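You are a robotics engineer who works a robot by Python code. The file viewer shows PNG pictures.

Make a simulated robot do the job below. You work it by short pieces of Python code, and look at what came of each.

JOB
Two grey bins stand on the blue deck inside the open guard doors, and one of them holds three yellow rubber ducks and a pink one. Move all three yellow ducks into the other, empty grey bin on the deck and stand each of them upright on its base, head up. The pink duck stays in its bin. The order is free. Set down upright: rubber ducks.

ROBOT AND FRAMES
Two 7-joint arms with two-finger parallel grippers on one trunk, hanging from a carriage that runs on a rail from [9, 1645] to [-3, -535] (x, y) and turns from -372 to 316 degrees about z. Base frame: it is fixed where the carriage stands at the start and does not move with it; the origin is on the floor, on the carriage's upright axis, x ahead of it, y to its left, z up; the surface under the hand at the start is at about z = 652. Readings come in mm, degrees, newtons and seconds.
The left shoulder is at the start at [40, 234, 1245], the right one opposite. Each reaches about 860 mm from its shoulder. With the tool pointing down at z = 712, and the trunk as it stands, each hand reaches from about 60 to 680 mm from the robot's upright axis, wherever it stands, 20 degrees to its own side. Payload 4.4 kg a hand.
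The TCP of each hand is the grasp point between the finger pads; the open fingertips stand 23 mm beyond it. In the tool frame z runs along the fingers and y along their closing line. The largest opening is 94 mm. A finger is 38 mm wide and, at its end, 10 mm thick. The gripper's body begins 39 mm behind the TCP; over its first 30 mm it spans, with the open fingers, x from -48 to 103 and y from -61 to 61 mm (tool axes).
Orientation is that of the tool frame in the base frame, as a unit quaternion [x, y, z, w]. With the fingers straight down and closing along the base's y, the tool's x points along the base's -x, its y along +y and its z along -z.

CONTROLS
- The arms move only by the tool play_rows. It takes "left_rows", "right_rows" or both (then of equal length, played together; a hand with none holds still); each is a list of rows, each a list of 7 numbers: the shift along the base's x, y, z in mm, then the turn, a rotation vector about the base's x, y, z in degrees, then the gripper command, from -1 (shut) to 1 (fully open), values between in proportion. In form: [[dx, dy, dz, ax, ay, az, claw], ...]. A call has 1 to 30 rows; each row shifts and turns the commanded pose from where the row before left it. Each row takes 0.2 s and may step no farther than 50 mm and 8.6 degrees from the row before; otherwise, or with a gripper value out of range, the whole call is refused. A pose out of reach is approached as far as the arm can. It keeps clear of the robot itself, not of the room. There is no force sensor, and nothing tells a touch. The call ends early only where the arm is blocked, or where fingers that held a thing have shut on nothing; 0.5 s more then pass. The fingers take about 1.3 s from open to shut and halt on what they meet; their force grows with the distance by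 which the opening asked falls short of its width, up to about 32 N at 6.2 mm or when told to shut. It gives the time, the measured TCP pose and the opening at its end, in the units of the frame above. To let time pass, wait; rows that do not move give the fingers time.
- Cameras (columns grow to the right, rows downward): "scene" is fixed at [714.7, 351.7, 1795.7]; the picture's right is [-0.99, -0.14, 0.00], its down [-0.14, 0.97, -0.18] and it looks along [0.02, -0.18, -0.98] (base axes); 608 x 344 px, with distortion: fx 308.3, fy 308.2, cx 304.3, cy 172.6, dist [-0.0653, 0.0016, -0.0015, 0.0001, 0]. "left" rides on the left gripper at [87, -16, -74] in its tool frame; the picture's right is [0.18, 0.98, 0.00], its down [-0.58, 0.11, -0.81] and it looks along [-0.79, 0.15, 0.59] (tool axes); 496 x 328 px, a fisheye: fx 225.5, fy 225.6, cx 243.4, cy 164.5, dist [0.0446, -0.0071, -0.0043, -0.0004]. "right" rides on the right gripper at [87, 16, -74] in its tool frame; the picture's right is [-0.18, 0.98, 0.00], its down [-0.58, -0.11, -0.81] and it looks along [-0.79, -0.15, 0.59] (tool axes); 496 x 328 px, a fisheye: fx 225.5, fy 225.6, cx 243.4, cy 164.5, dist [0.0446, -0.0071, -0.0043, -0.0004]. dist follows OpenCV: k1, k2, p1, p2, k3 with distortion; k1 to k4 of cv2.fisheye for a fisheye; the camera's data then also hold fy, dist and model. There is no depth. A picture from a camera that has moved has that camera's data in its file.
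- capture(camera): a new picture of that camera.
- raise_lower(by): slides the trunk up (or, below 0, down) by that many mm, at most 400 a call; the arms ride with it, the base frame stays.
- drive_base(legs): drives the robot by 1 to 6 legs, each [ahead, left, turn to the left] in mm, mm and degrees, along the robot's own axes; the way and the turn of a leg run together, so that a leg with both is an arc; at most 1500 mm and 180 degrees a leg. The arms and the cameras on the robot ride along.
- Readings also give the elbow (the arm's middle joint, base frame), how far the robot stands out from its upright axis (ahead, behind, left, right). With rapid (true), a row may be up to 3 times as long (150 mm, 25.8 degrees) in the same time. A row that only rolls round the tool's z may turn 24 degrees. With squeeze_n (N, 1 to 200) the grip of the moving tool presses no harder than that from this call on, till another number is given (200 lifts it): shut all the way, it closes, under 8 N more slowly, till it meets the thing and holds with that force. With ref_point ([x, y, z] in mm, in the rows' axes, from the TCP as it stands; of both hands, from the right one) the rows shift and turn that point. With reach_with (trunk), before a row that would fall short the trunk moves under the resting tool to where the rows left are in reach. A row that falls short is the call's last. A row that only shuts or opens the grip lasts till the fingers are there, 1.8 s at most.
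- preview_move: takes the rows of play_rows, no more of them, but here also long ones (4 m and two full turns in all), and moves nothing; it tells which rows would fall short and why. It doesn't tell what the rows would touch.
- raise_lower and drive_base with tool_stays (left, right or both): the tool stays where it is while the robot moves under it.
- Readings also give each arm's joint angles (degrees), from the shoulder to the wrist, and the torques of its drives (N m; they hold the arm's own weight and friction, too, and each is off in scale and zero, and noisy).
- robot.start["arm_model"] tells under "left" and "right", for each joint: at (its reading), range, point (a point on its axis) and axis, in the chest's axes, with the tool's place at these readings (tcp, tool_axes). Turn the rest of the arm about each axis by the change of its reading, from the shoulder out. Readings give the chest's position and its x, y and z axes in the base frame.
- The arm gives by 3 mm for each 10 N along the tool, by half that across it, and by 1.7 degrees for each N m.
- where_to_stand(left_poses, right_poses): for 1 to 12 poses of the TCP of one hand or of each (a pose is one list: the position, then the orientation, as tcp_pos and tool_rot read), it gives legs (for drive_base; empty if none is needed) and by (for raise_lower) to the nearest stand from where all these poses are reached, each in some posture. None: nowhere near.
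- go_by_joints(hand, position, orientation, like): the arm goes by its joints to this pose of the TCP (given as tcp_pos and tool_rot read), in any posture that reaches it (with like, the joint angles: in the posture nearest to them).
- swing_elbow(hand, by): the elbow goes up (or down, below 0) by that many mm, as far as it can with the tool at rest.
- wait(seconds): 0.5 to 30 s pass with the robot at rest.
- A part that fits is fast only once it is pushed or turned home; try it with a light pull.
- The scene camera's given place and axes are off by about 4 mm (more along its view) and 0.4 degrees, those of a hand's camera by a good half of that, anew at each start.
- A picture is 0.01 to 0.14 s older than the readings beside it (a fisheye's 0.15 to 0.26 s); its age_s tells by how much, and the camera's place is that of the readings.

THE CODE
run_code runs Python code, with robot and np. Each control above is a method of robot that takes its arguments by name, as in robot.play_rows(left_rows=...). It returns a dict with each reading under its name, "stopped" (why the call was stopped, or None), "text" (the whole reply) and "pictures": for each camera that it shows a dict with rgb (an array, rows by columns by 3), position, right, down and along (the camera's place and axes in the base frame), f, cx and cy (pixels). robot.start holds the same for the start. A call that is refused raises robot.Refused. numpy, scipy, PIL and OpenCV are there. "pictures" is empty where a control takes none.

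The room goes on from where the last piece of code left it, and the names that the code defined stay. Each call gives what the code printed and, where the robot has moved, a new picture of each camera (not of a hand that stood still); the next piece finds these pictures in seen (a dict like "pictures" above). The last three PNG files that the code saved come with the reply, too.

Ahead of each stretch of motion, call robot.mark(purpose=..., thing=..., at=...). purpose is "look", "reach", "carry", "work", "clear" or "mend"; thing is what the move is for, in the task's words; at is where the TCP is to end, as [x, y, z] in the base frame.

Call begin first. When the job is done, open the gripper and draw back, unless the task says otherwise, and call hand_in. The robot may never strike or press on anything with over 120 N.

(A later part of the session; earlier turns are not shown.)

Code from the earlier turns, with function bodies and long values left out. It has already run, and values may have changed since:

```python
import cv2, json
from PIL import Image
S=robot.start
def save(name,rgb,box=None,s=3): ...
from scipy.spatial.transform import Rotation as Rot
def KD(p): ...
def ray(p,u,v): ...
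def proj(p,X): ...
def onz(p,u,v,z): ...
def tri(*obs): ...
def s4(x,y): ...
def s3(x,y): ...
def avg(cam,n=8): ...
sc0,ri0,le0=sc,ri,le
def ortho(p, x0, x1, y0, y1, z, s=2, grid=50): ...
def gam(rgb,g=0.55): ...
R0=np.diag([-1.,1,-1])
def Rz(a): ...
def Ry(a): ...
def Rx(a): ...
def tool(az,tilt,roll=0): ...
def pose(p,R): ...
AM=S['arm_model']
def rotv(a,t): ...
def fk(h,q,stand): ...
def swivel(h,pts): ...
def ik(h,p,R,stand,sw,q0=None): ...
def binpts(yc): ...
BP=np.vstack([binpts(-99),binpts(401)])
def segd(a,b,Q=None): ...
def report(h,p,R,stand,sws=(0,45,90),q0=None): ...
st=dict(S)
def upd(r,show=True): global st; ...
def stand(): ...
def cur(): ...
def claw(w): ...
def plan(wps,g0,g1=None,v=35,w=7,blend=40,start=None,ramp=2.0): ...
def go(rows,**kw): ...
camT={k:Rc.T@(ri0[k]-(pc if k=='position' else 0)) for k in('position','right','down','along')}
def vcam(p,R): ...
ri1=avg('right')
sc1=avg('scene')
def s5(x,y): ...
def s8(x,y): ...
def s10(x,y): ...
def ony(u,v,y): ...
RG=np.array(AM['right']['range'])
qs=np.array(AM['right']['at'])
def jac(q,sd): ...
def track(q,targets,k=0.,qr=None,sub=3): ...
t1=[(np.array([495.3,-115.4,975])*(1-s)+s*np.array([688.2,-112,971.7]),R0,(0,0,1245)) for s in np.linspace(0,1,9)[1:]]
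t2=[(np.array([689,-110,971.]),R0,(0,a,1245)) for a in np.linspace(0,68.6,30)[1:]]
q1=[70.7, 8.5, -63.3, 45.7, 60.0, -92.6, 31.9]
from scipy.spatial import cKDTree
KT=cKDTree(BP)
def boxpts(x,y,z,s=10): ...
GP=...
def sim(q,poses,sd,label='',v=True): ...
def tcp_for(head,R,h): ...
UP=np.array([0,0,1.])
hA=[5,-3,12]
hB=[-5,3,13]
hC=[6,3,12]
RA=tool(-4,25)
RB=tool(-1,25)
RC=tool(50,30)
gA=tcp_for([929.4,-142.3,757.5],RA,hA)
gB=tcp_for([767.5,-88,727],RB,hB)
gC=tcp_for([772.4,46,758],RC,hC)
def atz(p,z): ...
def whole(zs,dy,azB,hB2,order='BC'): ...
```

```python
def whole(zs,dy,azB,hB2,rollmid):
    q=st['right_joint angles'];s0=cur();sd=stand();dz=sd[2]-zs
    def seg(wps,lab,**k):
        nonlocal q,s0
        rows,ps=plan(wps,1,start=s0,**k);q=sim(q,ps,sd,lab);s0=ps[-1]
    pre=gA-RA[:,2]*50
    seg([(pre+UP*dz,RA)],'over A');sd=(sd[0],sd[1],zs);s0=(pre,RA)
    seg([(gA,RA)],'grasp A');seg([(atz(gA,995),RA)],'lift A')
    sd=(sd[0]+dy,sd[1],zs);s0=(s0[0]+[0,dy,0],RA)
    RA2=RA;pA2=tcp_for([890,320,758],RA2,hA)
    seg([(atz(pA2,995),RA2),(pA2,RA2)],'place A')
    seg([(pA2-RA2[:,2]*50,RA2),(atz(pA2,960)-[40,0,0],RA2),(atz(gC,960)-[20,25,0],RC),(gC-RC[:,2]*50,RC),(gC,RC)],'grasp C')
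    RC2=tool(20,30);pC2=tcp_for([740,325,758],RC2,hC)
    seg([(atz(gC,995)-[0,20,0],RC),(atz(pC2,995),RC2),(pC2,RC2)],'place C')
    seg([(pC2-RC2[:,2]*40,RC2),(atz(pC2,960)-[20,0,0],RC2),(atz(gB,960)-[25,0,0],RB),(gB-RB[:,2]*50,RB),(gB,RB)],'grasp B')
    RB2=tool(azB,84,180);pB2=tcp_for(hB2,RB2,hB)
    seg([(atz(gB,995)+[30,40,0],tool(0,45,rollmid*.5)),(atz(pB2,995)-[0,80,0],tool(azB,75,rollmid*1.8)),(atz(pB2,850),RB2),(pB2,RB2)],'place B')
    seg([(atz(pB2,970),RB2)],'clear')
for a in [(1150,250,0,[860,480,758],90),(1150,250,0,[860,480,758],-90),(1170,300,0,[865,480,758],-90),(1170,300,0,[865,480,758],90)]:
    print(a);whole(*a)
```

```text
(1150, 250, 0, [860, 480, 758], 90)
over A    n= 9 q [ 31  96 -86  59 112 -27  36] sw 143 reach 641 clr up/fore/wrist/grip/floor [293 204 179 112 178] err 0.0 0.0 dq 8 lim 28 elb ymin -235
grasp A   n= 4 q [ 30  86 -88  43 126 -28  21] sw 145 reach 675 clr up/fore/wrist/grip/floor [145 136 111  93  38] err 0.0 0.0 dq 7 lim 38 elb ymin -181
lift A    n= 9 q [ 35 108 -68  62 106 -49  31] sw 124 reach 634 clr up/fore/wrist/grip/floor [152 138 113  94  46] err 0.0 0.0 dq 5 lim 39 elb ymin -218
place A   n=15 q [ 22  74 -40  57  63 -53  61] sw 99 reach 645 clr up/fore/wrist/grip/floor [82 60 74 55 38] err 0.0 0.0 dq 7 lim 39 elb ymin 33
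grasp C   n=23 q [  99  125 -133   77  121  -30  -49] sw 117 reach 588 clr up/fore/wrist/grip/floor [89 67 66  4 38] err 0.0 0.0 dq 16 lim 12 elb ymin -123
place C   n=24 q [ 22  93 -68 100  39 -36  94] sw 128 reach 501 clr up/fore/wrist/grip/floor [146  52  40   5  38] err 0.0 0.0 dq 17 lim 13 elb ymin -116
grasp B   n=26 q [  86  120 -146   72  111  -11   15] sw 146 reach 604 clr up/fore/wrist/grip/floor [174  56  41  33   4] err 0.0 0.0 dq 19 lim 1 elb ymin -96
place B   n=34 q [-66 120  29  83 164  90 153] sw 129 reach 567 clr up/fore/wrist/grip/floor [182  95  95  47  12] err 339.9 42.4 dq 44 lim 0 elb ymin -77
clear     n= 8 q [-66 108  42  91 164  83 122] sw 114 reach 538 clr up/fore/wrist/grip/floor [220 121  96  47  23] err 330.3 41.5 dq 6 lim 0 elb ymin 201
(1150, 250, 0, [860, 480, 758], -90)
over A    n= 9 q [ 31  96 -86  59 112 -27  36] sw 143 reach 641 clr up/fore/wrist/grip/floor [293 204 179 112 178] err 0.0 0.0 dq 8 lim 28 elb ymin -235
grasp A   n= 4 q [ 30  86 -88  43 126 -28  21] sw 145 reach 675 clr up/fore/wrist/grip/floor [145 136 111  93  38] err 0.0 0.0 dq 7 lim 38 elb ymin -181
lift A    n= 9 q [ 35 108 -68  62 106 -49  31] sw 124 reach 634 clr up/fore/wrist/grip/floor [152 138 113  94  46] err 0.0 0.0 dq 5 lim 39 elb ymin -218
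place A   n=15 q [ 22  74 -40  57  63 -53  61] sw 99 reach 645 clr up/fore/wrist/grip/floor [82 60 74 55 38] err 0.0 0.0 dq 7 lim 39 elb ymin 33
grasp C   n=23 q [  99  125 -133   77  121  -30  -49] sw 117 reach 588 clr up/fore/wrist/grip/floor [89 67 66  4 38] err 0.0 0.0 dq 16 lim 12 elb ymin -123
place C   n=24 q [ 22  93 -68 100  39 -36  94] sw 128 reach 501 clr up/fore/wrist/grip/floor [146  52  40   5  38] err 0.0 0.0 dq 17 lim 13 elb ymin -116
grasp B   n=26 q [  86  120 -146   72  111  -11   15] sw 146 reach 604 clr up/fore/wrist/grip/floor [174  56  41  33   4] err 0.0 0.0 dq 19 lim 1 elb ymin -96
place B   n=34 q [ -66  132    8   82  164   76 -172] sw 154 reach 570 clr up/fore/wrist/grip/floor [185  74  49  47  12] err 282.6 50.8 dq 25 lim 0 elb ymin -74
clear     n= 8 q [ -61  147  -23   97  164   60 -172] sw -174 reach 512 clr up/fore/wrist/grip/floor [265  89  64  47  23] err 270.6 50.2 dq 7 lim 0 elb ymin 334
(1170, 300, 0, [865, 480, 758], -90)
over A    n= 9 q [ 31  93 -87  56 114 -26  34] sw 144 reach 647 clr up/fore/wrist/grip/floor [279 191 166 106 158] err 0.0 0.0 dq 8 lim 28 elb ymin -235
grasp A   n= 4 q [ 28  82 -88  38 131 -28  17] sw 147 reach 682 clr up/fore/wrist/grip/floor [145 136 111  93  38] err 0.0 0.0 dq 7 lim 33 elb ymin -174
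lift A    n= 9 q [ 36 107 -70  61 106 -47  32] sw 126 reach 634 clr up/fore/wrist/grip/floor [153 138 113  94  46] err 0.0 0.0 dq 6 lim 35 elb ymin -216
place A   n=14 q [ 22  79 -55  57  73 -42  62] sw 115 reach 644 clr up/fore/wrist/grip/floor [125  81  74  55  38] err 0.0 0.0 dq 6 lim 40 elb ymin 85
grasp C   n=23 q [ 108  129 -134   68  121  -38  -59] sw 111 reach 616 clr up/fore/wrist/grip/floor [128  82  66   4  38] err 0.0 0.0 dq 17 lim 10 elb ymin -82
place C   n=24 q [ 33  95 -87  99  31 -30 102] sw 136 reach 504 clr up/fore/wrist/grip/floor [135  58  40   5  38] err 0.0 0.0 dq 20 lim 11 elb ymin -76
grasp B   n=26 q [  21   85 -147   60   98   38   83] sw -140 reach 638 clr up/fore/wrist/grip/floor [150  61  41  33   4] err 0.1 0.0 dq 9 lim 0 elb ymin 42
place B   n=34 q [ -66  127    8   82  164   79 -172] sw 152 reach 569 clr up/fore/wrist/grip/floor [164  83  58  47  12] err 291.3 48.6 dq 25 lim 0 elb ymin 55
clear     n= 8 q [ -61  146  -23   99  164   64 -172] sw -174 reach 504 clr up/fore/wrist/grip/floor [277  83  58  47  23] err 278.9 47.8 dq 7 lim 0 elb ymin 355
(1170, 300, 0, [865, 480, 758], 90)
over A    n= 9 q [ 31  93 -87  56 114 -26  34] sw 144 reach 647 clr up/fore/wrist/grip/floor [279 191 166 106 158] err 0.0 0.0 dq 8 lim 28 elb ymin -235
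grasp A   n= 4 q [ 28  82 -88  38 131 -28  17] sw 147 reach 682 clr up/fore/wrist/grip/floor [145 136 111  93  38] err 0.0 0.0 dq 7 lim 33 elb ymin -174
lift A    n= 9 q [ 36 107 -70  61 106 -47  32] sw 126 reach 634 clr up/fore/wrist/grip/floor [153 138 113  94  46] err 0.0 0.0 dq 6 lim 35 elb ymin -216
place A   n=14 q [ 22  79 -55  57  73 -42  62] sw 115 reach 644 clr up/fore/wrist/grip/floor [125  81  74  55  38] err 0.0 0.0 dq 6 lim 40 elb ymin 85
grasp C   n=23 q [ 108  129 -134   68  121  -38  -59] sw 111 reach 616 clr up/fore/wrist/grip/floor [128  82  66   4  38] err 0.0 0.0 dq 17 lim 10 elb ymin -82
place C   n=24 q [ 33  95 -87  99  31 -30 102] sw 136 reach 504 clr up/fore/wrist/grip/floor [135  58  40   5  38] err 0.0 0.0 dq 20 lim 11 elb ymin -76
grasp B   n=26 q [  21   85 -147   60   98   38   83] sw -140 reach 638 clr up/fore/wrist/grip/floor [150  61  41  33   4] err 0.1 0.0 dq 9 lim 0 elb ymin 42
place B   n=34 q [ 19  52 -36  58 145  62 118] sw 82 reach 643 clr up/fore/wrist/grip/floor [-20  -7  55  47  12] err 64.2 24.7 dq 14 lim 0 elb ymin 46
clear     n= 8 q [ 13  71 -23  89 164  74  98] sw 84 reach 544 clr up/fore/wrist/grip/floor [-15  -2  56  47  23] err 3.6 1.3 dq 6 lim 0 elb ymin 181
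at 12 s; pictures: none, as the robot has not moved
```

```python
def track(q,targets,k=0.,qr=None,sub=3):
    q=np.array(q,float);out=[]
    for p,R,sd in targets:
        for it in range(6):
            P_,R_,pts,J=jac(q,sd)
            e=np.r_[(p-P_)/1000,Rot.from_matrix(R@R_.T).as_rotvec()]*(1/(3-it) if it<2 else 1)
            if it>2 and np.abs(e).max()<2e-4: break
            Jm=J.copy()
            for _ in range(3):
                dq=np.degrees(Jm.T@np.linalg.solve(Jm@Jm.T+2e-5*np.eye(6),e))
                bad=((q+dq<RG[:,0]-.01)|(q+dq>RG[:,1]+.01))
                if not bad.any(): break
                Jm[:,bad]=0
            dq*=min(1,15/max(np.abs(dq).max(),1e-9))
            q=np.clip(q+dq,RG[:,0],RG[:,1])
        P_,R_,pts,J=jac(q,sd);out.append((q.copy(),pts,np.linalg.norm(p-P_),np.degrees(Rot.from_matrix(R@R_.T).magnitude())))
    return out
RA=tool(-4,29);gA=tcp_for([929.4,-142.3,757.5],RA,hA)
def whole(zs,dy,opts):
    q=st['right_joint angles'];s0=cur();sd=stand();dz=sd[2]-zs
    def seg(wps,lab,**k):
        nonlocal q,s0
        rows,ps=plan(wps,1,start=s0,**k);q=sim(q,ps,sd,lab);s0=ps[-1]
    pre=gA-RA[:,2]*50
    seg([(pre+UP*dz,RA)],'over A');sd=(sd[0],sd[1],zs);s0=(pre,RA)
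    seg([(gA,RA)],'grasp A');seg([(atz(gA,995),RA)],'lift A')
    sd=(sd[0]+dy,sd[1],zs);s0=(s0[0]+[0,dy,0],RA)
    RA2=RA;pA2=tcp_for([890,320,758],RA2,hA)
    seg([(atz(pA2,995),RA2),(pA2,RA2)],'place A')
    seg([(pA2-RA2[:,2]*50,RA2),(atz(pA2,950)-[40,0,0],RA2),(atz(gC,950)-[20,25,0],RC),(gC-RC[:,2]*50,RC),(gC,RC)],'grasp C')
    RC2=tool(20,30);pC2=tcp_for([760,325,758],RC2,hC)
    seg([(atz(gC,995)-[0,20,0],RC),(atz(pC2,995),RC2),(pC2,RC2)],'place C')
    seg([(pC2-RC2[:,2]*40,RC2),(atz(pC2,950)-[20,0,0],RC2),(atz(gB,950)-[25,0,0],RB),(gB-RB[:,2]*50,RB),(gB,RB)],'grasp B')
    qq,ss=q,s0
    for azB,hB2,sg in opts:
        q,s0=qq,ss
        RB2=tool(azB,84,180);pB2=tcp_for(hB2,RB2,hB)
        seg([(gB+UP*40,RB),(np.array([850,-60,995]),tool(0,50,sg*50)),(atz(pB2,995)-[0,60,0],tool(azB,80,sg*170)),(atz(pB2,850),RB2),(pB2,RB2)],'B %d %d'%(azB,sg))
opts=[(0,[860,470,758],1),(0,[860,470,758],-1),(30,[840,510,758],1),(30,[840,510,758],-1)]
for a in [(1200,200,opts),(1200,260,opts)]:
    print(a[:2]);whole(*a)
```

```text
(1200, 200)
over A    n= 9 q [ 26  91 -87  57 106 -18  44] sw 149 reach 647 clr up/fore/wrist/grip/floor [263 169 144 101 126] err 0.1 0.0 dq 8 lim 29 elb ymin -235
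grasp A   n= 4 q [ 22  78 -83  35 129 -22  19] sw 148 reach 686 clr up/fore/wrist/grip/floor [147 136 111  93  37] err 0.1 0.0 dq 10 lim 33 elb ymin -166
lift A    n= 9 q [ 32 107 -74  64 105 -37  37] sw 133 reach 626 clr up/fore/wrist/grip/floor [158 138 113  94  45] err 0.2 0.0 dq 6 lim 36 elb ymin -211
place A   n=16 q [ 30  62 -42  46  50 -50  63] sw 90 reach 668 clr up/fore/wrist/grip/floor [82 57 74 56 38] err 0.2 0.0 dq 6 lim 40 elb ymin -10
grasp C   n=22 q [ 105  117 -147   75  126  -21  -48] sw 125 reach 593 clr up/fore/wrist/grip/floor [87 64 66  4 38] err 0.0 0.0 dq 29 lim 0 elb ymin -146
place C   n=24 q [ 18  80 -57  87  41 -40  83] sw 116 reach 554 clr up/fore/wrist/grip/floor [160  47  40   5  38] err 0.2 0.0 dq 20 lim 3 elb ymin -145
grasp B   n=26 q [  67  106 -144   79   -6   -4  150] sw 164 reach 579 clr up/fore/wrist/grip/floor [168  51  41  29   4] err 36.8 0.3 dq 61 lim 3 elb ymin -98
B 0 1     n=36 q [ 167  147 -126   61   35    2  172] sw 38 reach 636 clr up/fore/wrist/grip/floor [-13 -48 -20  47  12] err 394.3 10.3 dq 20 lim 0 elb ymin -131
B 0 -1    n=36 q [-65 134  -5  90  26 -71 -19] sw 166 reach 542 clr up/fore/wrist/grip/floor [243 124 106  48  12] err 211.2 3.3 dq 21 lim 0 elb ymin -66
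B 30 1    n=34 q [ 168  146 -138   83   41  -14  172] sw 39 reach 567 clr up/fore/wrist/grip/floor [-16 -36 -36  33  13] err 266.8 4.3 dq 19 lim 0 elb ymin -114
B 30 -1   n=38 q [-66 126   1  92 -11 -65 -16] sw 157 reach 533 clr up/fore/wrist/grip/floor [243 111  86  33  12] err 194.8 2.3 dq 21 lim 0 elb ymin -66
(1200, 260)
over A    n= 9 q [ 26  91 -87  57 106 -18  44] sw 149 reach 647 clr up/fore/wrist/grip/floor [263 169 144 101 126] err 0.1 0.0 dq 8 lim 29 elb ymin -235
grasp A   n= 4 q [ 22  78 -83  35 129 -22  19] sw 148 reach 686 clr up/fore/wrist/grip/floor [147 136 111  93  37] err 0.1 0.0 dq 10 lim 33 elb ymin -166
lift A    n= 9 q [ 32 107 -74  64 105 -37  37] sw 133 reach 626 clr up/fore/wrist/grip/floor [158 138 113  94  45] err 0.2 0.0 dq 6 lim 36 elb ymin -211
place A   n=15 q [ 23  71 -48  53  59 -44  67] sw 105 reach 655 clr up/fore/wrist/grip/floor [111  73  74  56  38] err 0.1 0.0 dq 6 lim 40 elb ymin 50
grasp C   n=22 q [ 110  125 -143   69  123  -31  -57] sw 116 reach 613 clr up/fore/wrist/grip/floor [120  77  66   4  38] err 0.2 0.0 dq 28 lim 4 elb ymin -109
place C   n=24 q [ 22  87 -71  90  36 -31  94] sw 130 reach 541 clr up/fore/wrist/grip/floor [154  56  40   5  38] err 0.1 0.0 dq 22 lim 6 elb ymin -105
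grasp B   n=26 q [  72  113 -146   77  -20    2  157] sw 161 reach 589 clr up/fore/wrist/grip/floor [204  59  41  29   4] err 58.4 0.2 dq 67 lim 1 elb ymin -45
B 0 1     n=36 q [ 170  146 -126   57   32    2  172] sw 35 reach 644 clr up/fore/wrist/grip/floor [ -8 -47 -48  47  12] err 340.1 8.5 dq 13 lim 0 elb ymin -89
B 0 -1    n=36 q [-66 120   3  94  14 -79 -25] sw 153 reach 523 clr up/fore/wrist/grip/floor [243 113  88  48  12] err 186.2 1.6 dq 23 lim 0 elb ymin -48
B 30 1    n=34 q [ 170  146 -139   78   48  -11  164] sw 38 reach 583 clr up/fore/wrist/grip/floor [-15 -31  -9  33  13] err 209.7 3.3 dq 15 lim 0 elb ymin -72
B 30 -1   n=38 q [-64 106   5  95 -27 -65 -25] sw 145 reach 520 clr up/fore/wrist/grip/floor [243 111  86  33  12] err 174.5 3.4 dq 16 lim 1 elb ymin -48
at 12 s; pictures: none, as the robot has not moved
```

```python
def whole(zs,dy,z2,z3,opts):
    q=st['right_joint angles'];s0=cur();sd=stand();dz=sd[2]-zs
    def seg(wps,lab,**k):
        nonlocal q,s0
        rows,ps=plan(wps,1,start=s0,**k);q=sim(q,ps,sd,lab);s0=ps[-1]
    pre=gA-RA[:,2]*50
    seg([(pre+UP*dz,RA)],'over A');sd=(sd[0],sd[1],zs);s0=(pre,RA)
    seg([(gA,RA)],'grasp A');seg([(atz(gA,995),RA)],'lift A')
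    sd=(sd[0]+dy,sd[1],zs);s0=(s0[0]+[0,dy,0],RA)
    RA2=RA;pA2=tcp_for([890,320,758],RA2,hA)
    seg([(atz(pA2,995),RA2),(pA2,RA2)],'place A')
    sd=(sd[0],sd[1],z2);s0=(s0[0]+UP*(z2-zs),RA)
    seg([(atz(pA2,950)-[40,40,0],RA2),(atz(gC,950)-[20,25,0],RC),(gC-RC[:,2]*50,RC),(gC,RC)],'grasp C')
    RC2=tool(20,30);pC2=tcp_for([765,325,758],RC2,hC)
    seg([(atz(gC,995)-[0,20,0],RC),(atz(pC2,995),RC2),(pC2,RC2)],'place C')
    seg([(pC2-RC2[:,2]*40,RC2),(atz(pC2,950)-[20,0,0],RC2),(atz(gB,950)-[25,0,0],RB),(gB-RB[:,2]*50,RB),(gB,RB)],'grasp B')
    qq,ss=q,s0
    for azB,hB2,sg in opts:
        q,s0=qq,ss;sd=(sd[0],sd[1],z2)
        RB2=tool(azB,84,180);pB2=tcp_for(hB2,RB2,hB)
        seg([(gB+UP*40,RB),(np.array([830,-60,995]),tool(0,40,sg*50)),(atz(pB2,995)-[0,120,0],tool(azB,75,sg*165)),(pB2+UP*(z2-z3+30),RB2)],'B %d %d'%(azB,sg))
        sd=(sd[0],sd[1],z3);s0=(s0[0]-UP*(z2-z3),RB2)
        seg([(pB2,RB2)],'  down')
opts=[(0,[865,470,758],1),(0,[865,470,758],-1),(30,[850,510,758],1),(30,[850,510,758],-1)]
for a in [(1200,200,1330,1160,opts),(1200,160,1345,1130,opts)]:
    print(a[:4]);whole(*a)
rows,_=plan([(gA-RA[:,2]*50,RA),(gA,RA)],1);print(robot.preview_move(right_rows=rows)['text'])
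```

```text
(1200, 200, 1330, 1160)
over A    n= 9 q [ 26  91 -87  57 106 -18  44] sw 149 reach 647 clr up/fore/wrist/grip/floor [263 169 144 101 126] err 0.1 0.0 dq 8 lim 29 elb ymin -235
grasp A   n= 4 q [ 22  78 -83  35 129 -22  19] sw 148 reach 686 clr up/fore/wrist/grip/floor [147 136 111  93  37] err 0.1 0.0 dq 10 lim 33 elb ymin -166
lift A    n= 9 q [ 32 107 -74  64 105 -37  37] sw 133 reach 626 clr up/fore/wrist/grip/floor [158 138 113  94  45] err 0.2 0.0 dq 6 lim 36 elb ymin -211
place A   n=16 q [ 30  62 -42  46  50 -50  63] sw 90 reach 668 clr up/fore/wrist/grip/floor [82 57 74 56 38] err 0.2 0.0 dq 6 lim 40 elb ymin -10
grasp C   n=18 q [  32   68 -147   47   93   43   48] sw -152 reach 666 clr up/fore/wrist/grip/floor [217  89  66   4  38] err 0.1 0.0 dq 46 lim 0 elb ymin -90
place C   n=24 q [ 19  63 -61  61  36 -29  80] sw 114 reach 635 clr up/fore/wrist/grip/floor [184  56  40   5  38] err 0.2 0.0 dq 17 lim 0 elb ymin -45
grasp B   n=26 q [  66   99 -146   81    0   -9  151] sw 168 reach 574 clr up/fore/wrist/grip/floor [191  59  41  29   4] err 146.9 1.5 dq 12 lim 1 elb ymin -81
B 0 1     n=31 q [ 169  147 -123   65   32   -3  171] sw 33 reach 625 clr up/fore/wrist/grip/floor [86 75 50 48 13] err 384.4 10.3 dq 11 lim 0 elb ymin -117
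  down    n= 3 q [ 169  147 -124   63   32   -2  171] sw 33 reach 629 clr up/fore/wrist/grip/floor [  7 -47 -26  57  15] err 388.4 10.2 dq 1 lim 0 elb ymin 33
B 0 -1    n=32 q [ 34  47 -46  51 -31 -64 -68] sw 77 reach 659 clr up/fore/wrist/grip/floor [154 126 101  49  12] err 139.1 1.6 dq 18 lim 1 elb ymin -36
  down    n= 3 q [ 36  43 -47  43 -35 -60 -63] sw 77 reach 675 clr up/fore/wrist/grip/floor [-26 -17  65  57  15] err 0.1 0.0 dq 5 lim 41 elb ymin 224
B 30 1    n=29 q [ 169  142 -147   75   49   -3  168] sw 47 reach 594 clr up/fore/wrist/grip/floor [91 83 58 50 13] err 216.8 4.7 dq 12 lim 0 elb ymin -98
  down    n= 3 q [ 169  142 -147   75   50   -3  168] sw 47 reach 596 clr up/fore/wrist/grip/floor [-12 -45 -49  33  15] err 224.5 4.5 dq 1 lim 0 elb ymin 37
B 30 -1   n=34 q [ 34  56 -58  58 -43 -42 -52] sw 93 reach 642 clr up/fore/wrist/grip/floor [184 124  99  48  12] err 139.0 1.6 dq 18 lim 1 elb ymin -36
  down    n= 3 q [ 34  52 -59  51 -49 -40 -46] sw 93 reach 659 clr up/fore/wrist/grip/floor [ -3   4 109  33  15] err 0.1 0.0 dq 4 lim 49 elb ymin 183
(1200, 160, 1345, 1130)
over A    n= 9 q [ 26  91 -87  57 106 -18  44] sw 149 reach 647 clr up/fore/wrist/grip/floor [263 169 144 101 126] err 0.1 0.0 dq 8 lim 29 elb ymin -235
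grasp A   n= 4 q [ 22  78 -83  35 129 -22  19] sw 148 reach 686 clr up/fore/wrist/grip/floor [147 136 111  93  37] err 0.1 0.0 dq 10 lim 33 elb ymin -166
lift A    n= 9 q [ 32 107 -74  64 105 -37  37] sw 133 reach 626 clr up/fore/wrist/grip/floor [158 138 113  94  45] err 0.2 0.0 dq 6 lim 36 elb ymin -211
place A   n=18 q [ 36  57 -41  40  46 -52  60] sw 81 reach 680 clr up/fore/wrist/grip/floor [71 50 74 56 38] err 0.2 0.0 dq 6 lim 38 elb ymin -50
grasp C   n=18 q [  36   65 -147   47   93   39   48] sw -157 reach 667 clr up/fore/wrist/grip/floor [218  90  66   4  38] err 2.1 0.9 dq 75 lim 0 elb ymin -116
place C   n=24 q [ 19  54 -51  53  37 -32  68] sw 100 reach 655 clr up/fore/wrist/grip/floor [163  52  40   5  38] err 0.2 0.0 dq 20 lim 0 elb ymin -76
grasp B   n=26 q [  60   88 -147   80  -10  -15  171] sw 175 reach 578 clr up/fore/wrist/grip/floor [169  55  41  29   4] err 127.9 1.8 dq 15 lim 0 elb ymin -80
B 0 1     n=31 q [ 169  146 -123   67   31   -6  172] sw 32 reach 618 clr up/fore/wrist/grip/floor [ 98 103  94  48  12] err 414.9 11.3 dq 11 lim 0 elb ymin -140
  down    n= 3 q [ 169  146 -123   66   31   -5  172] sw 32 reach 622 clr up/fore/wrist/grip/floor [ 18 -44   6  57  15] err 418.9 11.2 dq 1 lim 0 elb ymin -6
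B 0 -1    n=32 q [ 48  48 -66  48 -19 -67 -65] sw 88 reach 664 clr up/fore/wrist/grip/floor [207 130 105  49  12] err 120.9 1.8 dq 26 lim 1 elb ymin -65
  down    n= 3 q [ 47  44 -67  40 -21 -63 -61] sw 89 reach 679 clr up/fore/wrist/grip/floor [-22  -8  65  57  15] err 0.1 0.0 dq 5 lim 38 elb ymin 220
B 30 1    n=29 q [ 168  146 -146   79   44   -4  170] sw 44 reach 579 clr up/fore/wrist/grip/floor [100  93  68  50  12] err 245.4 5.8 dq 18 lim 0 elb ymin -121
  down    n= 3 q [ 168  146 -146   79   45   -4  170] sw 44 reach 582 clr up/fore/wrist/grip/floor [ 25 -43 -15  33  15] err 249.0 5.6 dq 1 lim 1 elb ymin -3
B 30 -1   n=34 q [ 48  56 -75  57 -33 -44 -52] sw 99 reach 645 clr up/fore/wrist/grip/floor [229 124  99  48  12] err 120.7 1.8 dq 25 lim 1 elb ymin -66
  down    n= 3 q [ 46  52 -76  51 -38 -43 -47] sw 100 reach 660 clr up/fore/wrist/grip/floor [ -4  -1 109  33  15] err 0.1 0.0 dq 4 lim 49 elb ymin 177
right hand would fall short: row 12 (row 12: the arm is stretched; short by 4.0 mm and 0.0 degrees; the last pose is in reach with the trunk moved by -150.0 mm; with reach_with the robot looks for a place from which the rows are in reach)
at 12 s; pictures: scene
```

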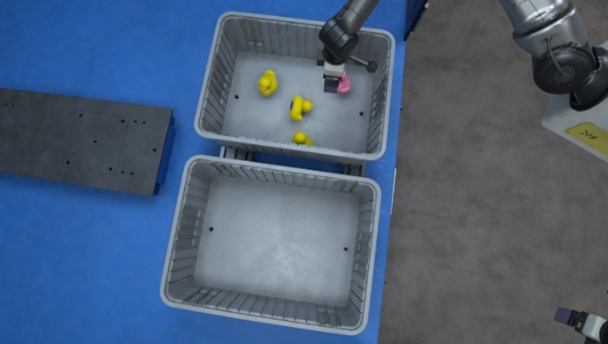

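```python
def whole(zs,dy,z2,opts):
    q=st['right_joint angles'];s0=cur();sd=stand();dz=sd[2]-zs
    def seg(wps,lab,**k):
        nonlocal q,s0
        rows,ps=plan(wps,1,start=s0,**k);q=sim(q,ps,sd,lab);s0=ps[-1]
    pre=gA-RA[:,2]*50
    seg([(pre+UP*dz,RA)],'over A');sd=(sd[0],sd[1],zs);s0=(pre,RA)
    seg([(gA,RA)],'grasp A');seg([(atz(gA,995),RA)],'lift A')
    sd=(sd[0]+dy,sd[1],zs);s0=(s0[0]+[0,dy,0],RA)
    RA2=tool(5,29);pA2=tcp_for([870,315,758],RA2,hA)
    seg([(atz(pA2,995),RA2),(pA2,RA2)],'place A')
    sd=(sd[0],sd[1],z2);s0=(s0[0]+UP*(z2-zs),RA2)
    seg([(atz(pA2,950)-[40,0,0],RA2),(atz(gC,950)-[20,25,0],RC),(gC-RC[:,2]*50,RC),(gC,RC)],'grasp C')
    RC2=tool(20,30);pC2=tcp_for([755,325,758],RC2,hC)
    seg([(atz(gC,995)-[0,20,0],RC),(atz(pC2,995),RC2),(pC2,RC2)],'place C')
    seg([(pC2-RC2[:,2]*40,RC2),(atz(pC2,950)-[20,0,0],RC2),(atz(gB,950)-[25,0,0],RB),(gB-RB[:,2]*50,RB),(gB,RB)],'grasp B')
    qq,ss,sdd=q,s0,sd
    for azB,hB2,sg,dy2 in opts:
        q,s0,sd=qq,ss,sdd
        RB2=tool(azB,84,180);pB2=tcp_for(hB2,RB2,hB)
        seg([(gB+UP*60,RB),(np.array([850,-60,1000]),tool(0,55,sg*70))],'B %d %d'%(azB,sg))
        sd=(sd[0]+dy2,sd[1],sd[2]);s0=(s0[0]+[0,dy2,0],s0[1])
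        seg([(atz(pB2,980),tool(azB,80,sg*150)),(atz(pB2,830),RB2),(pB2,RB2)],'  down')
opts=[(0,[865,470,758],1,350),(0,[865,470,758],-1,350),(20,[865,500,758],1,350),(20,[865,500,758],-1,350)]
for a in [(1195,100,1195,opts),(1195,100,1270,opts)]:
    print(a[:3]);whole(*a)
```

```text
(1195, 100, 1195)
over A    n= 9 q [ 26  91 -87  57 105 -18  45] sw 148 reach 645 clr up/fore/wrist/grip/floor [267 172 147 102 131] err 0.1 0.0 dq 8 lim 28 elb ymin -235
grasp A   n= 4 q [ 23  80 -84  37 128 -21  20] sw 148 reach 684 clr up/fore/wrist/grip/floor [149 136 111  93  37] err 0.1 0.0 dq 10 lim 35 elb ymin -168
lift A    n= 9 q [ 32 107 -73  65 105 -38  37] sw 132 reach 626 clr up/fore/wrist/grip/floor [159 138 113  94  45] err 0.2 0.0 dq 6 lim 37 elb ymin -213
place A   n=19 q [ 38  54 -40  42  44 -53  55] sw 77 reach 676 clr up/fore/wrist/grip/floor [59 40 57 46 38] err 0.2 0.0 dq 6 lim 38 elb ymin -111
grasp C   n=22 q [  87  101 -143   82  131   -7  -35] sw 139 reach 570 clr up/fore/wrist/grip/floor [62 44 59  4 38] err 0.1 0.0 dq 27 lim 4 elb ymin -181
place C   n=24 q [ 24  67 -47  79  40 -53  72] sw 93 reach 581 clr up/fore/wrist/grip/floor [92 29 40  5 38] err 0.2 0.0 dq 17 lim 10 elb ymin -194
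grasp B   n=26 q [  73   99 -146   82   23  -12  124] sw 159 reach 570 clr up/fore/wrist/grip/floor [98 34 41 29  4] err 0.2 0.0 dq 10 lim 1 elb ymin -165
B 0 1     n=15 q [  89  125 -106   98   32  -41  145] sw 103 reach 508 clr up/fore/wrist/grip/floor [228 119 107  91  12] err 0.1 0.0 dq 12 lim 6 elb ymin -243
  down    n=21 q [ 170  147 -134   51   60   15  154] sw 42 reach 660 clr up/fore/wrist/grip/floor [  1 -46  29  57  15] err 188.5 10.0 dq 30 lim 0 elb ymin 107
B 0 -1    n=15 q [ 34 121 -90  98   9 -28  62] sw 145 reach 508 clr up/fore/wrist/grip/floor [228 119 107  91  12] err 0.1 0.0 dq 12 lim 6 elb ymin -154
  down    n=21 q [  5  68 -53  66 -27 -66 -37] sw 122 reach 621 clr up/fore/wrist/grip/floor [75 48 65 57 15] err 0.1 0.0 dq 7 lim 27 elb ymin 199
B 20 1    n=15 q [  89  125 -106   98   32  -41  145] sw 103 reach 508 clr up/fore/wrist/grip/floor [228 119 107  91  12] err 0.1 0.0 dq 12 lim 6 elb ymin -243
  down    n=20 q [ 170  146 -147   64   81    9  135] sw 46 reach 627 clr up/fore/wrist/grip/floor [ -3 -45 113  41  15] err 57.7 1.5 dq 61 lim 0 elb ymin 108
B 20 -1   n=15 q [ 34 121 -90  98   9 -28  62] sw 145 reach 508 clr up/fore/wrist/grip/floor [228 119 107  91  12] err 0.1 0.0 dq 12 lim 6 elb ymin -154
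  down    n=22 q [ 11  71 -66  65 -44 -57 -21] sw 133 reach 626 clr up/fore/wrist/grip/floor [94 61 95 41 15] err 0.2 0.0 dq 6 lim 27 elb ymin 197
(1195, 100, 1270)
over A    n= 9 q [ 26  91 -87  57 105 -18  45] sw 148 reach 645 clr up/fore/wrist/grip/floor [267 172 147 102 131] err 0.1 0.0 dq 8 lim 28 elb ymin -235
grasp A   n= 4 q [ 23  80 -84  37 128 -21  20] sw 148 reach 684 clr up/fore/wrist/grip/floor [149 136 111  93  37] err 0.1 0.0 dq 10 lim 35 elb ymin -168
lift A    n= 9 q [ 32 107 -73  65 105 -38  37] sw 132 reach 626 clr up/fore/wrist/grip/floor [159 138 113  94  45] err 0.2 0.0 dq 6 lim 37 elb ymin -213
place A   n=19 q [ 38  54 -40  42  44 -53  55] sw 77 reach 676 clr up/fore/wrist/grip/floor [59 40 57 46 38] err 0.2 0.0 dq 6 lim 38 elb ymin -111
grasp C   n=20 q [  62   81 -145   70   82   19   36] sw 170 reach 611 clr up/fore/wrist/grip/floor [137  91  66   4  38] err 0.0 0.0 dq 20 lim 2 elb ymin -124
place C   n=24 q [-65 125   1  88  54 -22 114] sw 156 reach 546 clr up/fore/wrist/grip/floor [263  94  69   5  38] err 138.8 1.5 dq 30 lim 1 elb ymin -114
grasp B   n=26 q [-11  82 -71  68 -14  -9 170] sw 170 reach 615 clr up/fore/wrist/grip/floor [229 118  97  29   4] err 131.3 1.5 dq 32 lim 0 elb ymin -109
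B 0 1     n=15 q [  82  119 -118   93   15  -34  172] sw 119 reach 528 clr up/fore/wrist/grip/floor [238 122 107  91  12] err 36.7 1.2 dq 75 lim 0 elb ymin -215
  down    n=21 q [ 170  146 -117   56   23    0  172] sw 29 reach 648 clr up/fore/wrist/grip/floor [36 17 16 57 15] err 248.0 9.8 dq 12 lim 0 elb ymin 125
B 0 -1    n=15 q [-27 116 -67  93 -21 -37 125] sw -174 reach 528 clr up/fore/wrist/grip/floor [238 122 107  91  12] err 0.1 0.0 dq 14 lim 0 elb ymin -84
  down    n=21 q [  3  48 -27  43 -53 -52 -38] sw 94 reach 674 clr up/fore/wrist/grip/floor [48  7 65 57 15] err 156.6 2.2 dq 61 lim 0 elb ymin 246
B 20 1    n=15 q [  82  119 -118   93   15  -34  172] sw 119 reach 528 clr up/fore/wrist/grip/floor [238 122 107  91  12] err 36.7 1.2 dq 75 lim 0 elb ymin -215
  down    n=20 q [ 169  147 -143   59   42    9  172] sw 45 reach 639 clr up/fore/wrist/grip/floor [ 36 -12 130  41  15] err 93.4 4.2 dq 37 lim 0 elb ymin 127
B 20 -1   n=15 q [-27 116 -67  93 -21 -37 125] sw -174 reach 528 clr up/fore/wrist/grip/floor [238 122 107  91  12] err 0.1 0.0 dq 14 lim 0 elb ymin -84
  down    n=22 q [-62  89  -3  90 -37 -67 -20] sw 148 reach 542 clr up/fore/wrist/grip/floor [279 117  92  41  15] err 170.3 3.6 dq 23 lim 1 elb ymin 275
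at 12 s; pictures: none, as the robot has not moved
```

```python
ri2=avg('right')
robot.mark(purpose='reach',thing='far yellow rubber duck',at=gA.round().tolist())
pre=gA-RA[:,2]*45
rows,_=plan([(pre+UP*50,RA)],claw(70))
print(robot.preview_move(right_rows=rows)['text'])
r=go(rows)
if not r['stopped']: r=upd(robot.raise_lower(by=-50))
ri3=avg('right');sc3=avg('scene')
def overlay(p,pts,box=None,s=3,name='a.png',circ=[]):
    box=box or (0,0,p['rgb'].shape[1],p['rgb'].shape[0])
    im=cv2.resize(gam(p['rgb'],.8)[box[1]:box[3],box[0]:box[2]],None,fx=s,fy=s,interpolation=cv2.INTER_CUBIC)
    def px(X): return (proj(p,X)-box[:2]+.5)*s-.5
    for X in pts: cv2.drawMarker(im,tuple(px(X)[0].round().astype(int).tolist()),(255,0,0),0,10,1)
    for X,rad in circ:
        d=np.array(X)-p['position'];D=np.linalg.norm(d);d/=D;a=np.cross(d,[.3,.2,1]);a/=np.linalg.norm(a);b=np.cross(d,a);t=np.linspace(0,2*np.pi,60)
        rr=rad*D/np.sqrt(D*D-rad*rad)
        for u in px(np.array(X)+rr*(np.outer(np.cos(t),a)+np.outer(np.sin(t),b))): cv2.circle(im,tuple(u.round().astype(int).tolist()),1,(255,0,0),-1)
    Image.fromarray(im).save(name)
overlay(ri3,[[929.4,-142.3,757.5],[930.1,-119.1,758.3],[914.5,-125.8,764.9],[1038.7,-99.6,704]],circ=[([929.4,-142.3,757.5],22.6)])
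```

```text
every row is in reach
stopped None t 14.4
   right_tcp_pos [906.9, -138.8, 860.4]
   right_tool_rot [0.034, 0.968, -0.009, 0.249]
   right_gripper_width 70.2
   right_joint angles [25.4, 90.1, -85.6, 55.3, 107.4, -18.8, 42.2]
   right_joint torques [3.51, 23.45, 3.35, -4.89, -0.15, 0.37, 0.17]
   right_elbow [586.4, -170.2, 1218.7]
   robot x, y, heading [-4.4, 3.8, 68.8]
   chest position [0.1, 0.7, 1245.0]
   swivel 148 wrist [ 830. -129. 1002.] reach 649 axis-dist upper 330 fore 203
stopped None t 15.6
   right_tcp_pos [906.9, -138.5, 810.9]
   right_tool_rot [0.033, 0.968, -0.008, 0.25]
   right_gripper_width 70.2
   right_joint angles [25.4, 90.2, -85.5, 55.4, 107.1, -18.9, 42.4]
   right_joint torques [2.55, 22.86, 2.8, -5.03, -0.01, 0.49, 0.08]
   right_elbow [584.8, -168.8, 1169.8]
   robot x, y, heading [-4.4, 3.8, 68.8]
   chest position [1.1, -0.5, 1194.4]
   swivel 148 wrist [ 830. -130.  952.] reach 649 axis-dist upper 280 fore 180
at 16 s; pictures: scene, right, left, a.png
```

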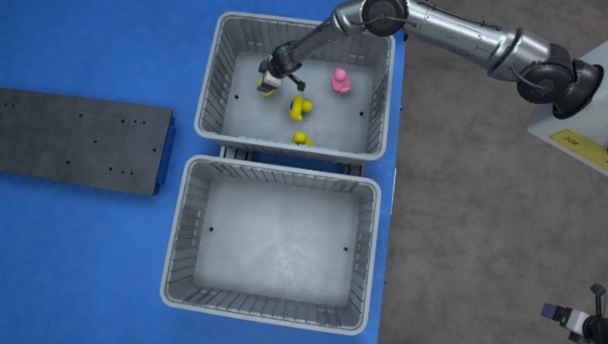

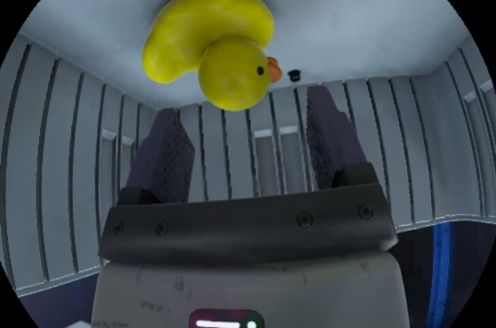

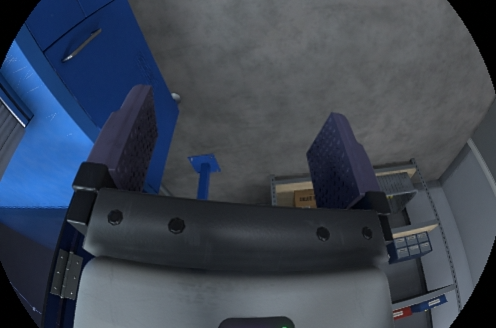

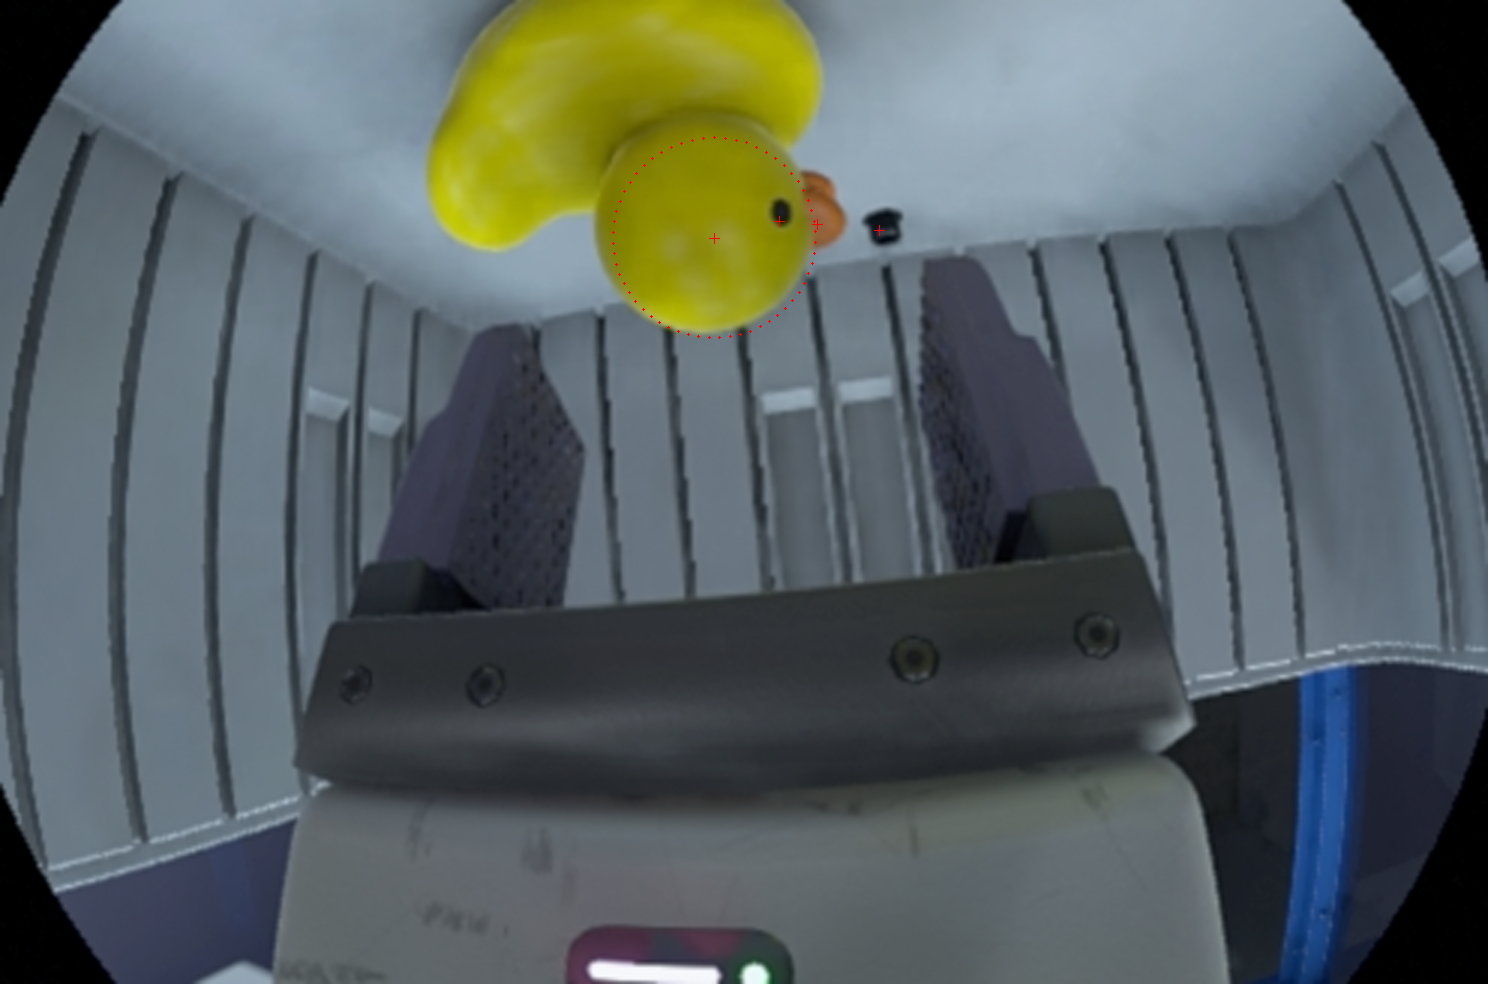

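```python
print('pads70',ony(*s3(924,259),35.1),ony(*s3(917,398),35.1),ony(*s3(525,323),-35.1),ony(*s3(584,450),-35.1))
Rl=Rot.from_quat(S['left_tool_rot']).as_matrix();pl=np.array(S['left_tcp_pos']);tl=dict(le0)
for k in camT: tl[k]=Rl.T@(le0[k]-(pl if k=='position' else 0))
def onyl(u,v,y):
    o,d=ray(tl,u,v);return (o+d*(y-o[1])/d[1]).round(1)
print('left pads',onyl(*s3(992,339),47),onyl(*s3(920,458),47),onyl(*s3(452,257),-47),onyl(*s3(470,400),-47))
print(camT['position'],tl['position'])
def ymask(rgb):
    f=rgb.astype(float);return (f[...,0]+f[...,1])/2-f[...,2]
def headedge(p,X,angs,rad=23):
    # sub-pixel yellow edge points round the head, at picture angles angs
    c=proj(p,X)[0];D=np.linalg.norm(np.array(X)-p['position']);rp=rad/D*p['f'];m=ymask(p['rgb']).astype(np.float32);out=[]
    for a in np.radians(angs):
        t=np.linspace(.55*rp,1.5*rp+1,80);uv=(c+np.outer(t,[np.cos(a),np.sin(a)])).astype(np.float32)
        v=cv2.remap(m,uv[None,:,0],uv[None,:,1],cv2.INTER_LINEAR)[0];g=np.convolve(-np.gradient(v),np.ones(5)/5,'same');i=g.argmax()
        w=np.clip(g-.5*g[i],0,None);out.append(c+(w@t/w.sum())*np.array([np.cos(a),np.sin(a)]))
    return np.array(out)
def cone(p,uv):
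    d=np.array([ray(p,*u)[1] for u in uv]);n=np.linalg.lstsq(d,np.ones(len(d)),rcond=None)[0];ang=np.arccos(1/np.linalg.norm(n));return n/np.linalg.norm(n),ang
for nm,p,X,angs in [('A3',ri3,[927,-144,754],np.arange(25,185,8)),('A1',ri1,[929,-142,757],np.arange(25,175,8)),('A2',ri2,[929,-142,757],np.arange(25,175,8)),('B1',ri1,[767,-88,727],np.arange(200,350,8)),('B0',ri0,[767,-88,727],np.arange(200,350,8)),('B2',ri2,[767,-88,727],np.arange(200,350,8)),('C1',ri1,[772,46,759],np.arange(-15,115,8)),('C2',ri2,[772,46,759],np.arange(-15,115,8))]:
    uv=headedge(p,X,angs);n,a=cone(p,uv);print(nm,proj(p,p['position']+n)[0].round(1),'r at est. distance %.1f'%(np.sin(a)*np.linalg.norm(X-p['position'])),'dist/r %.2f'%(1/np.sin(a)))
    globals()['c'+nm]=proj(p,p['position']+n)[0]
print('A head',tri((ri3,*cA3),(ri1,*cA1),(ri2,*cA2)),tri((ri3,*cA3),(sc0,*s10(200,285))))
print('A eye',tri((ri3,*s3(781,212)),(ri1,*s5(544,713))),tri((ri3,*s3(781,212)),(sc0,*s10(231,323))))
print('screw',tri((ri3,*s3(883,226)),(ri1,*s5(626,781))),tri((ri3,*s3(883,226)),(sc0,*s4(346,387))))
p,R=cur()
overlay(sc3,[p+R@np.array(v) for v in ([87,16,-74],[19,35,23],[-19,35,23],[19,45,23],[-19,45,23],[0,0,-162])],(240,30,330,125),10,'a.png')
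```

```text
pads70 [25.1 35.1 12.3] [-10.7  35.1  16.5] [ 19.  -35.1  20.2] [-14.5 -35.1  17.2]
left pads [19.5 47.  19. ] [-16.7  47.   19. ] [ 27.8 -47.    8.4] [ -3.4 -47.    8. ]
[ 87.46682503  16.67496683 -75.5       ] [ 88.33142337 -15.62336858 -75.2       ]
A3 [234.1  74.6] r at est. distance 24.0 dist/r 6.50
A1 [250.  144.7] r at est. distance 21.9 dist/r 20.00
A2 [244.2 143.9] r at est. distance 21.9 dist/r 20.00
B1 [268.5  57.5] r at est. distance 21.4 dist/r 16.75
B0 [279.1 140.6] r at est. distance 22.5 dist/r 21.48
B2 [263.2  55.5] r at est. distance 20.3 dist/r 17.64
C1 [360.5  61.8] r at est. distance 22.4 dist/r 16.15
C2 [356.   61.7] r at est. distance 22.1 dist/r 16.23
A head (array([ 931.8, -145.4,  752.3]), [0.5, 2.4, 2.7]) (array([ 930. , -144. ,  752.9]), [0.6, 0.6])
A eye (array([ 924.3, -126. ,  757.2]), [0.1, 0.1]) (array([ 914.2, -125.2,  763.3]), [0.1, 0.1])
screw (array([1045.8,  -97.8,  699. ]), [0.8, 0.8]) (array([1038.2,  -98.2,  703.1]), [0.6, 0.6])
at 16 s; pictures: a.png
```

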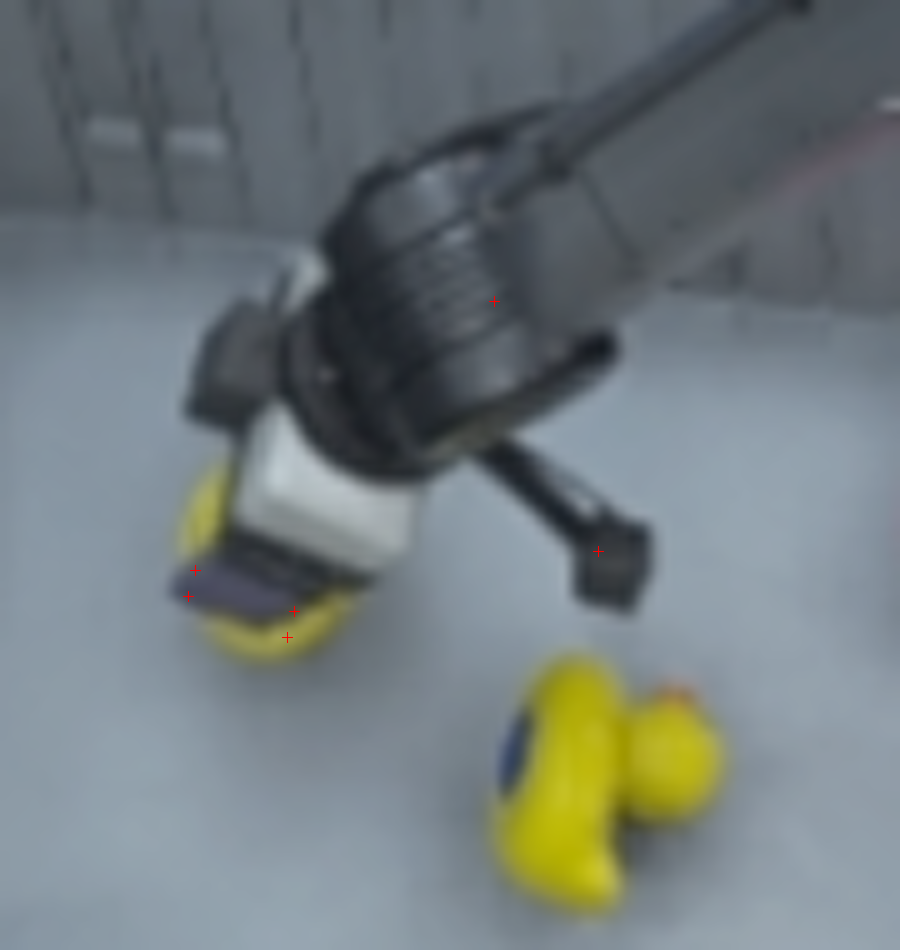

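```python
for n,a,b,z in [('A',cA1,cA2,755),('B',cB1,cB2,727),('C',cC1,cC2,756)]: print(n,onz(ri1,*a,z).round(1),onz(ri2,*b,z).round(1))
def dark(p,uv,r=3):
    g=p['rgb'].astype(float)[...,:2].mean(2);u,v=int(round(uv[0])),int(round(uv[1]));w=g[v-r:v+r+1,u-r:u+r+1];w=np.clip(np.median(w)-w-.3*(np.median(w)-w.min()),0,None)
    yy,xx=np.mgrid[v-r:v+r+1,u-r:u+r+1];return np.array([(w*xx).sum(),(w*yy).sum()])/w.sum()
for n,X in [('screw',[1038.7,-99.6,704]),('Beye',[755.3,-101,735.8]),('Aeye',[914.5,-125.8,764.9])]:
    print(n,[onz(p,*dark(p,proj(p,X)[0]),X[2]).round(1).tolist() for p in (ri1,ri2)])
save('a.png',ri2['rgb'],(150,0,450,210),5)
save('b.png',gam(sc0['rgb'],.8),(205,25,305,125),10)
p1=np.array([688.2,-112,971.7])
overlay(sc1,[p1+R0@np.array(v) for v in ([87,16,-74],[18.3,57,21.5],[-18.3,57,21.5],[0,0,-162],[-48,0,-60],[18,61,-39],[-18,61,-39])],(300,10,390,105),10,'c.png')
```

```text
A [ 930.9 -143.3  755. ] [ 926.6 -147.   755. ]
B [768.1 -87.3 727. ] [762.9 -88.4 727. ]
C [772.5  48.4 756. ] [771.   47.1 756. ]
screw [[1040.9, -98.7, 704.0], [1035.9, -103.2, 704.0]]
Beye [[755.4, -100.1, 735.8], [751.9, -102.2, 735.8]]
Aeye [[915.3, -124.3, 764.9], [910.1, -126.4, 764.9]]
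at 16 s; pictures: a.png, b.png, c.png
```

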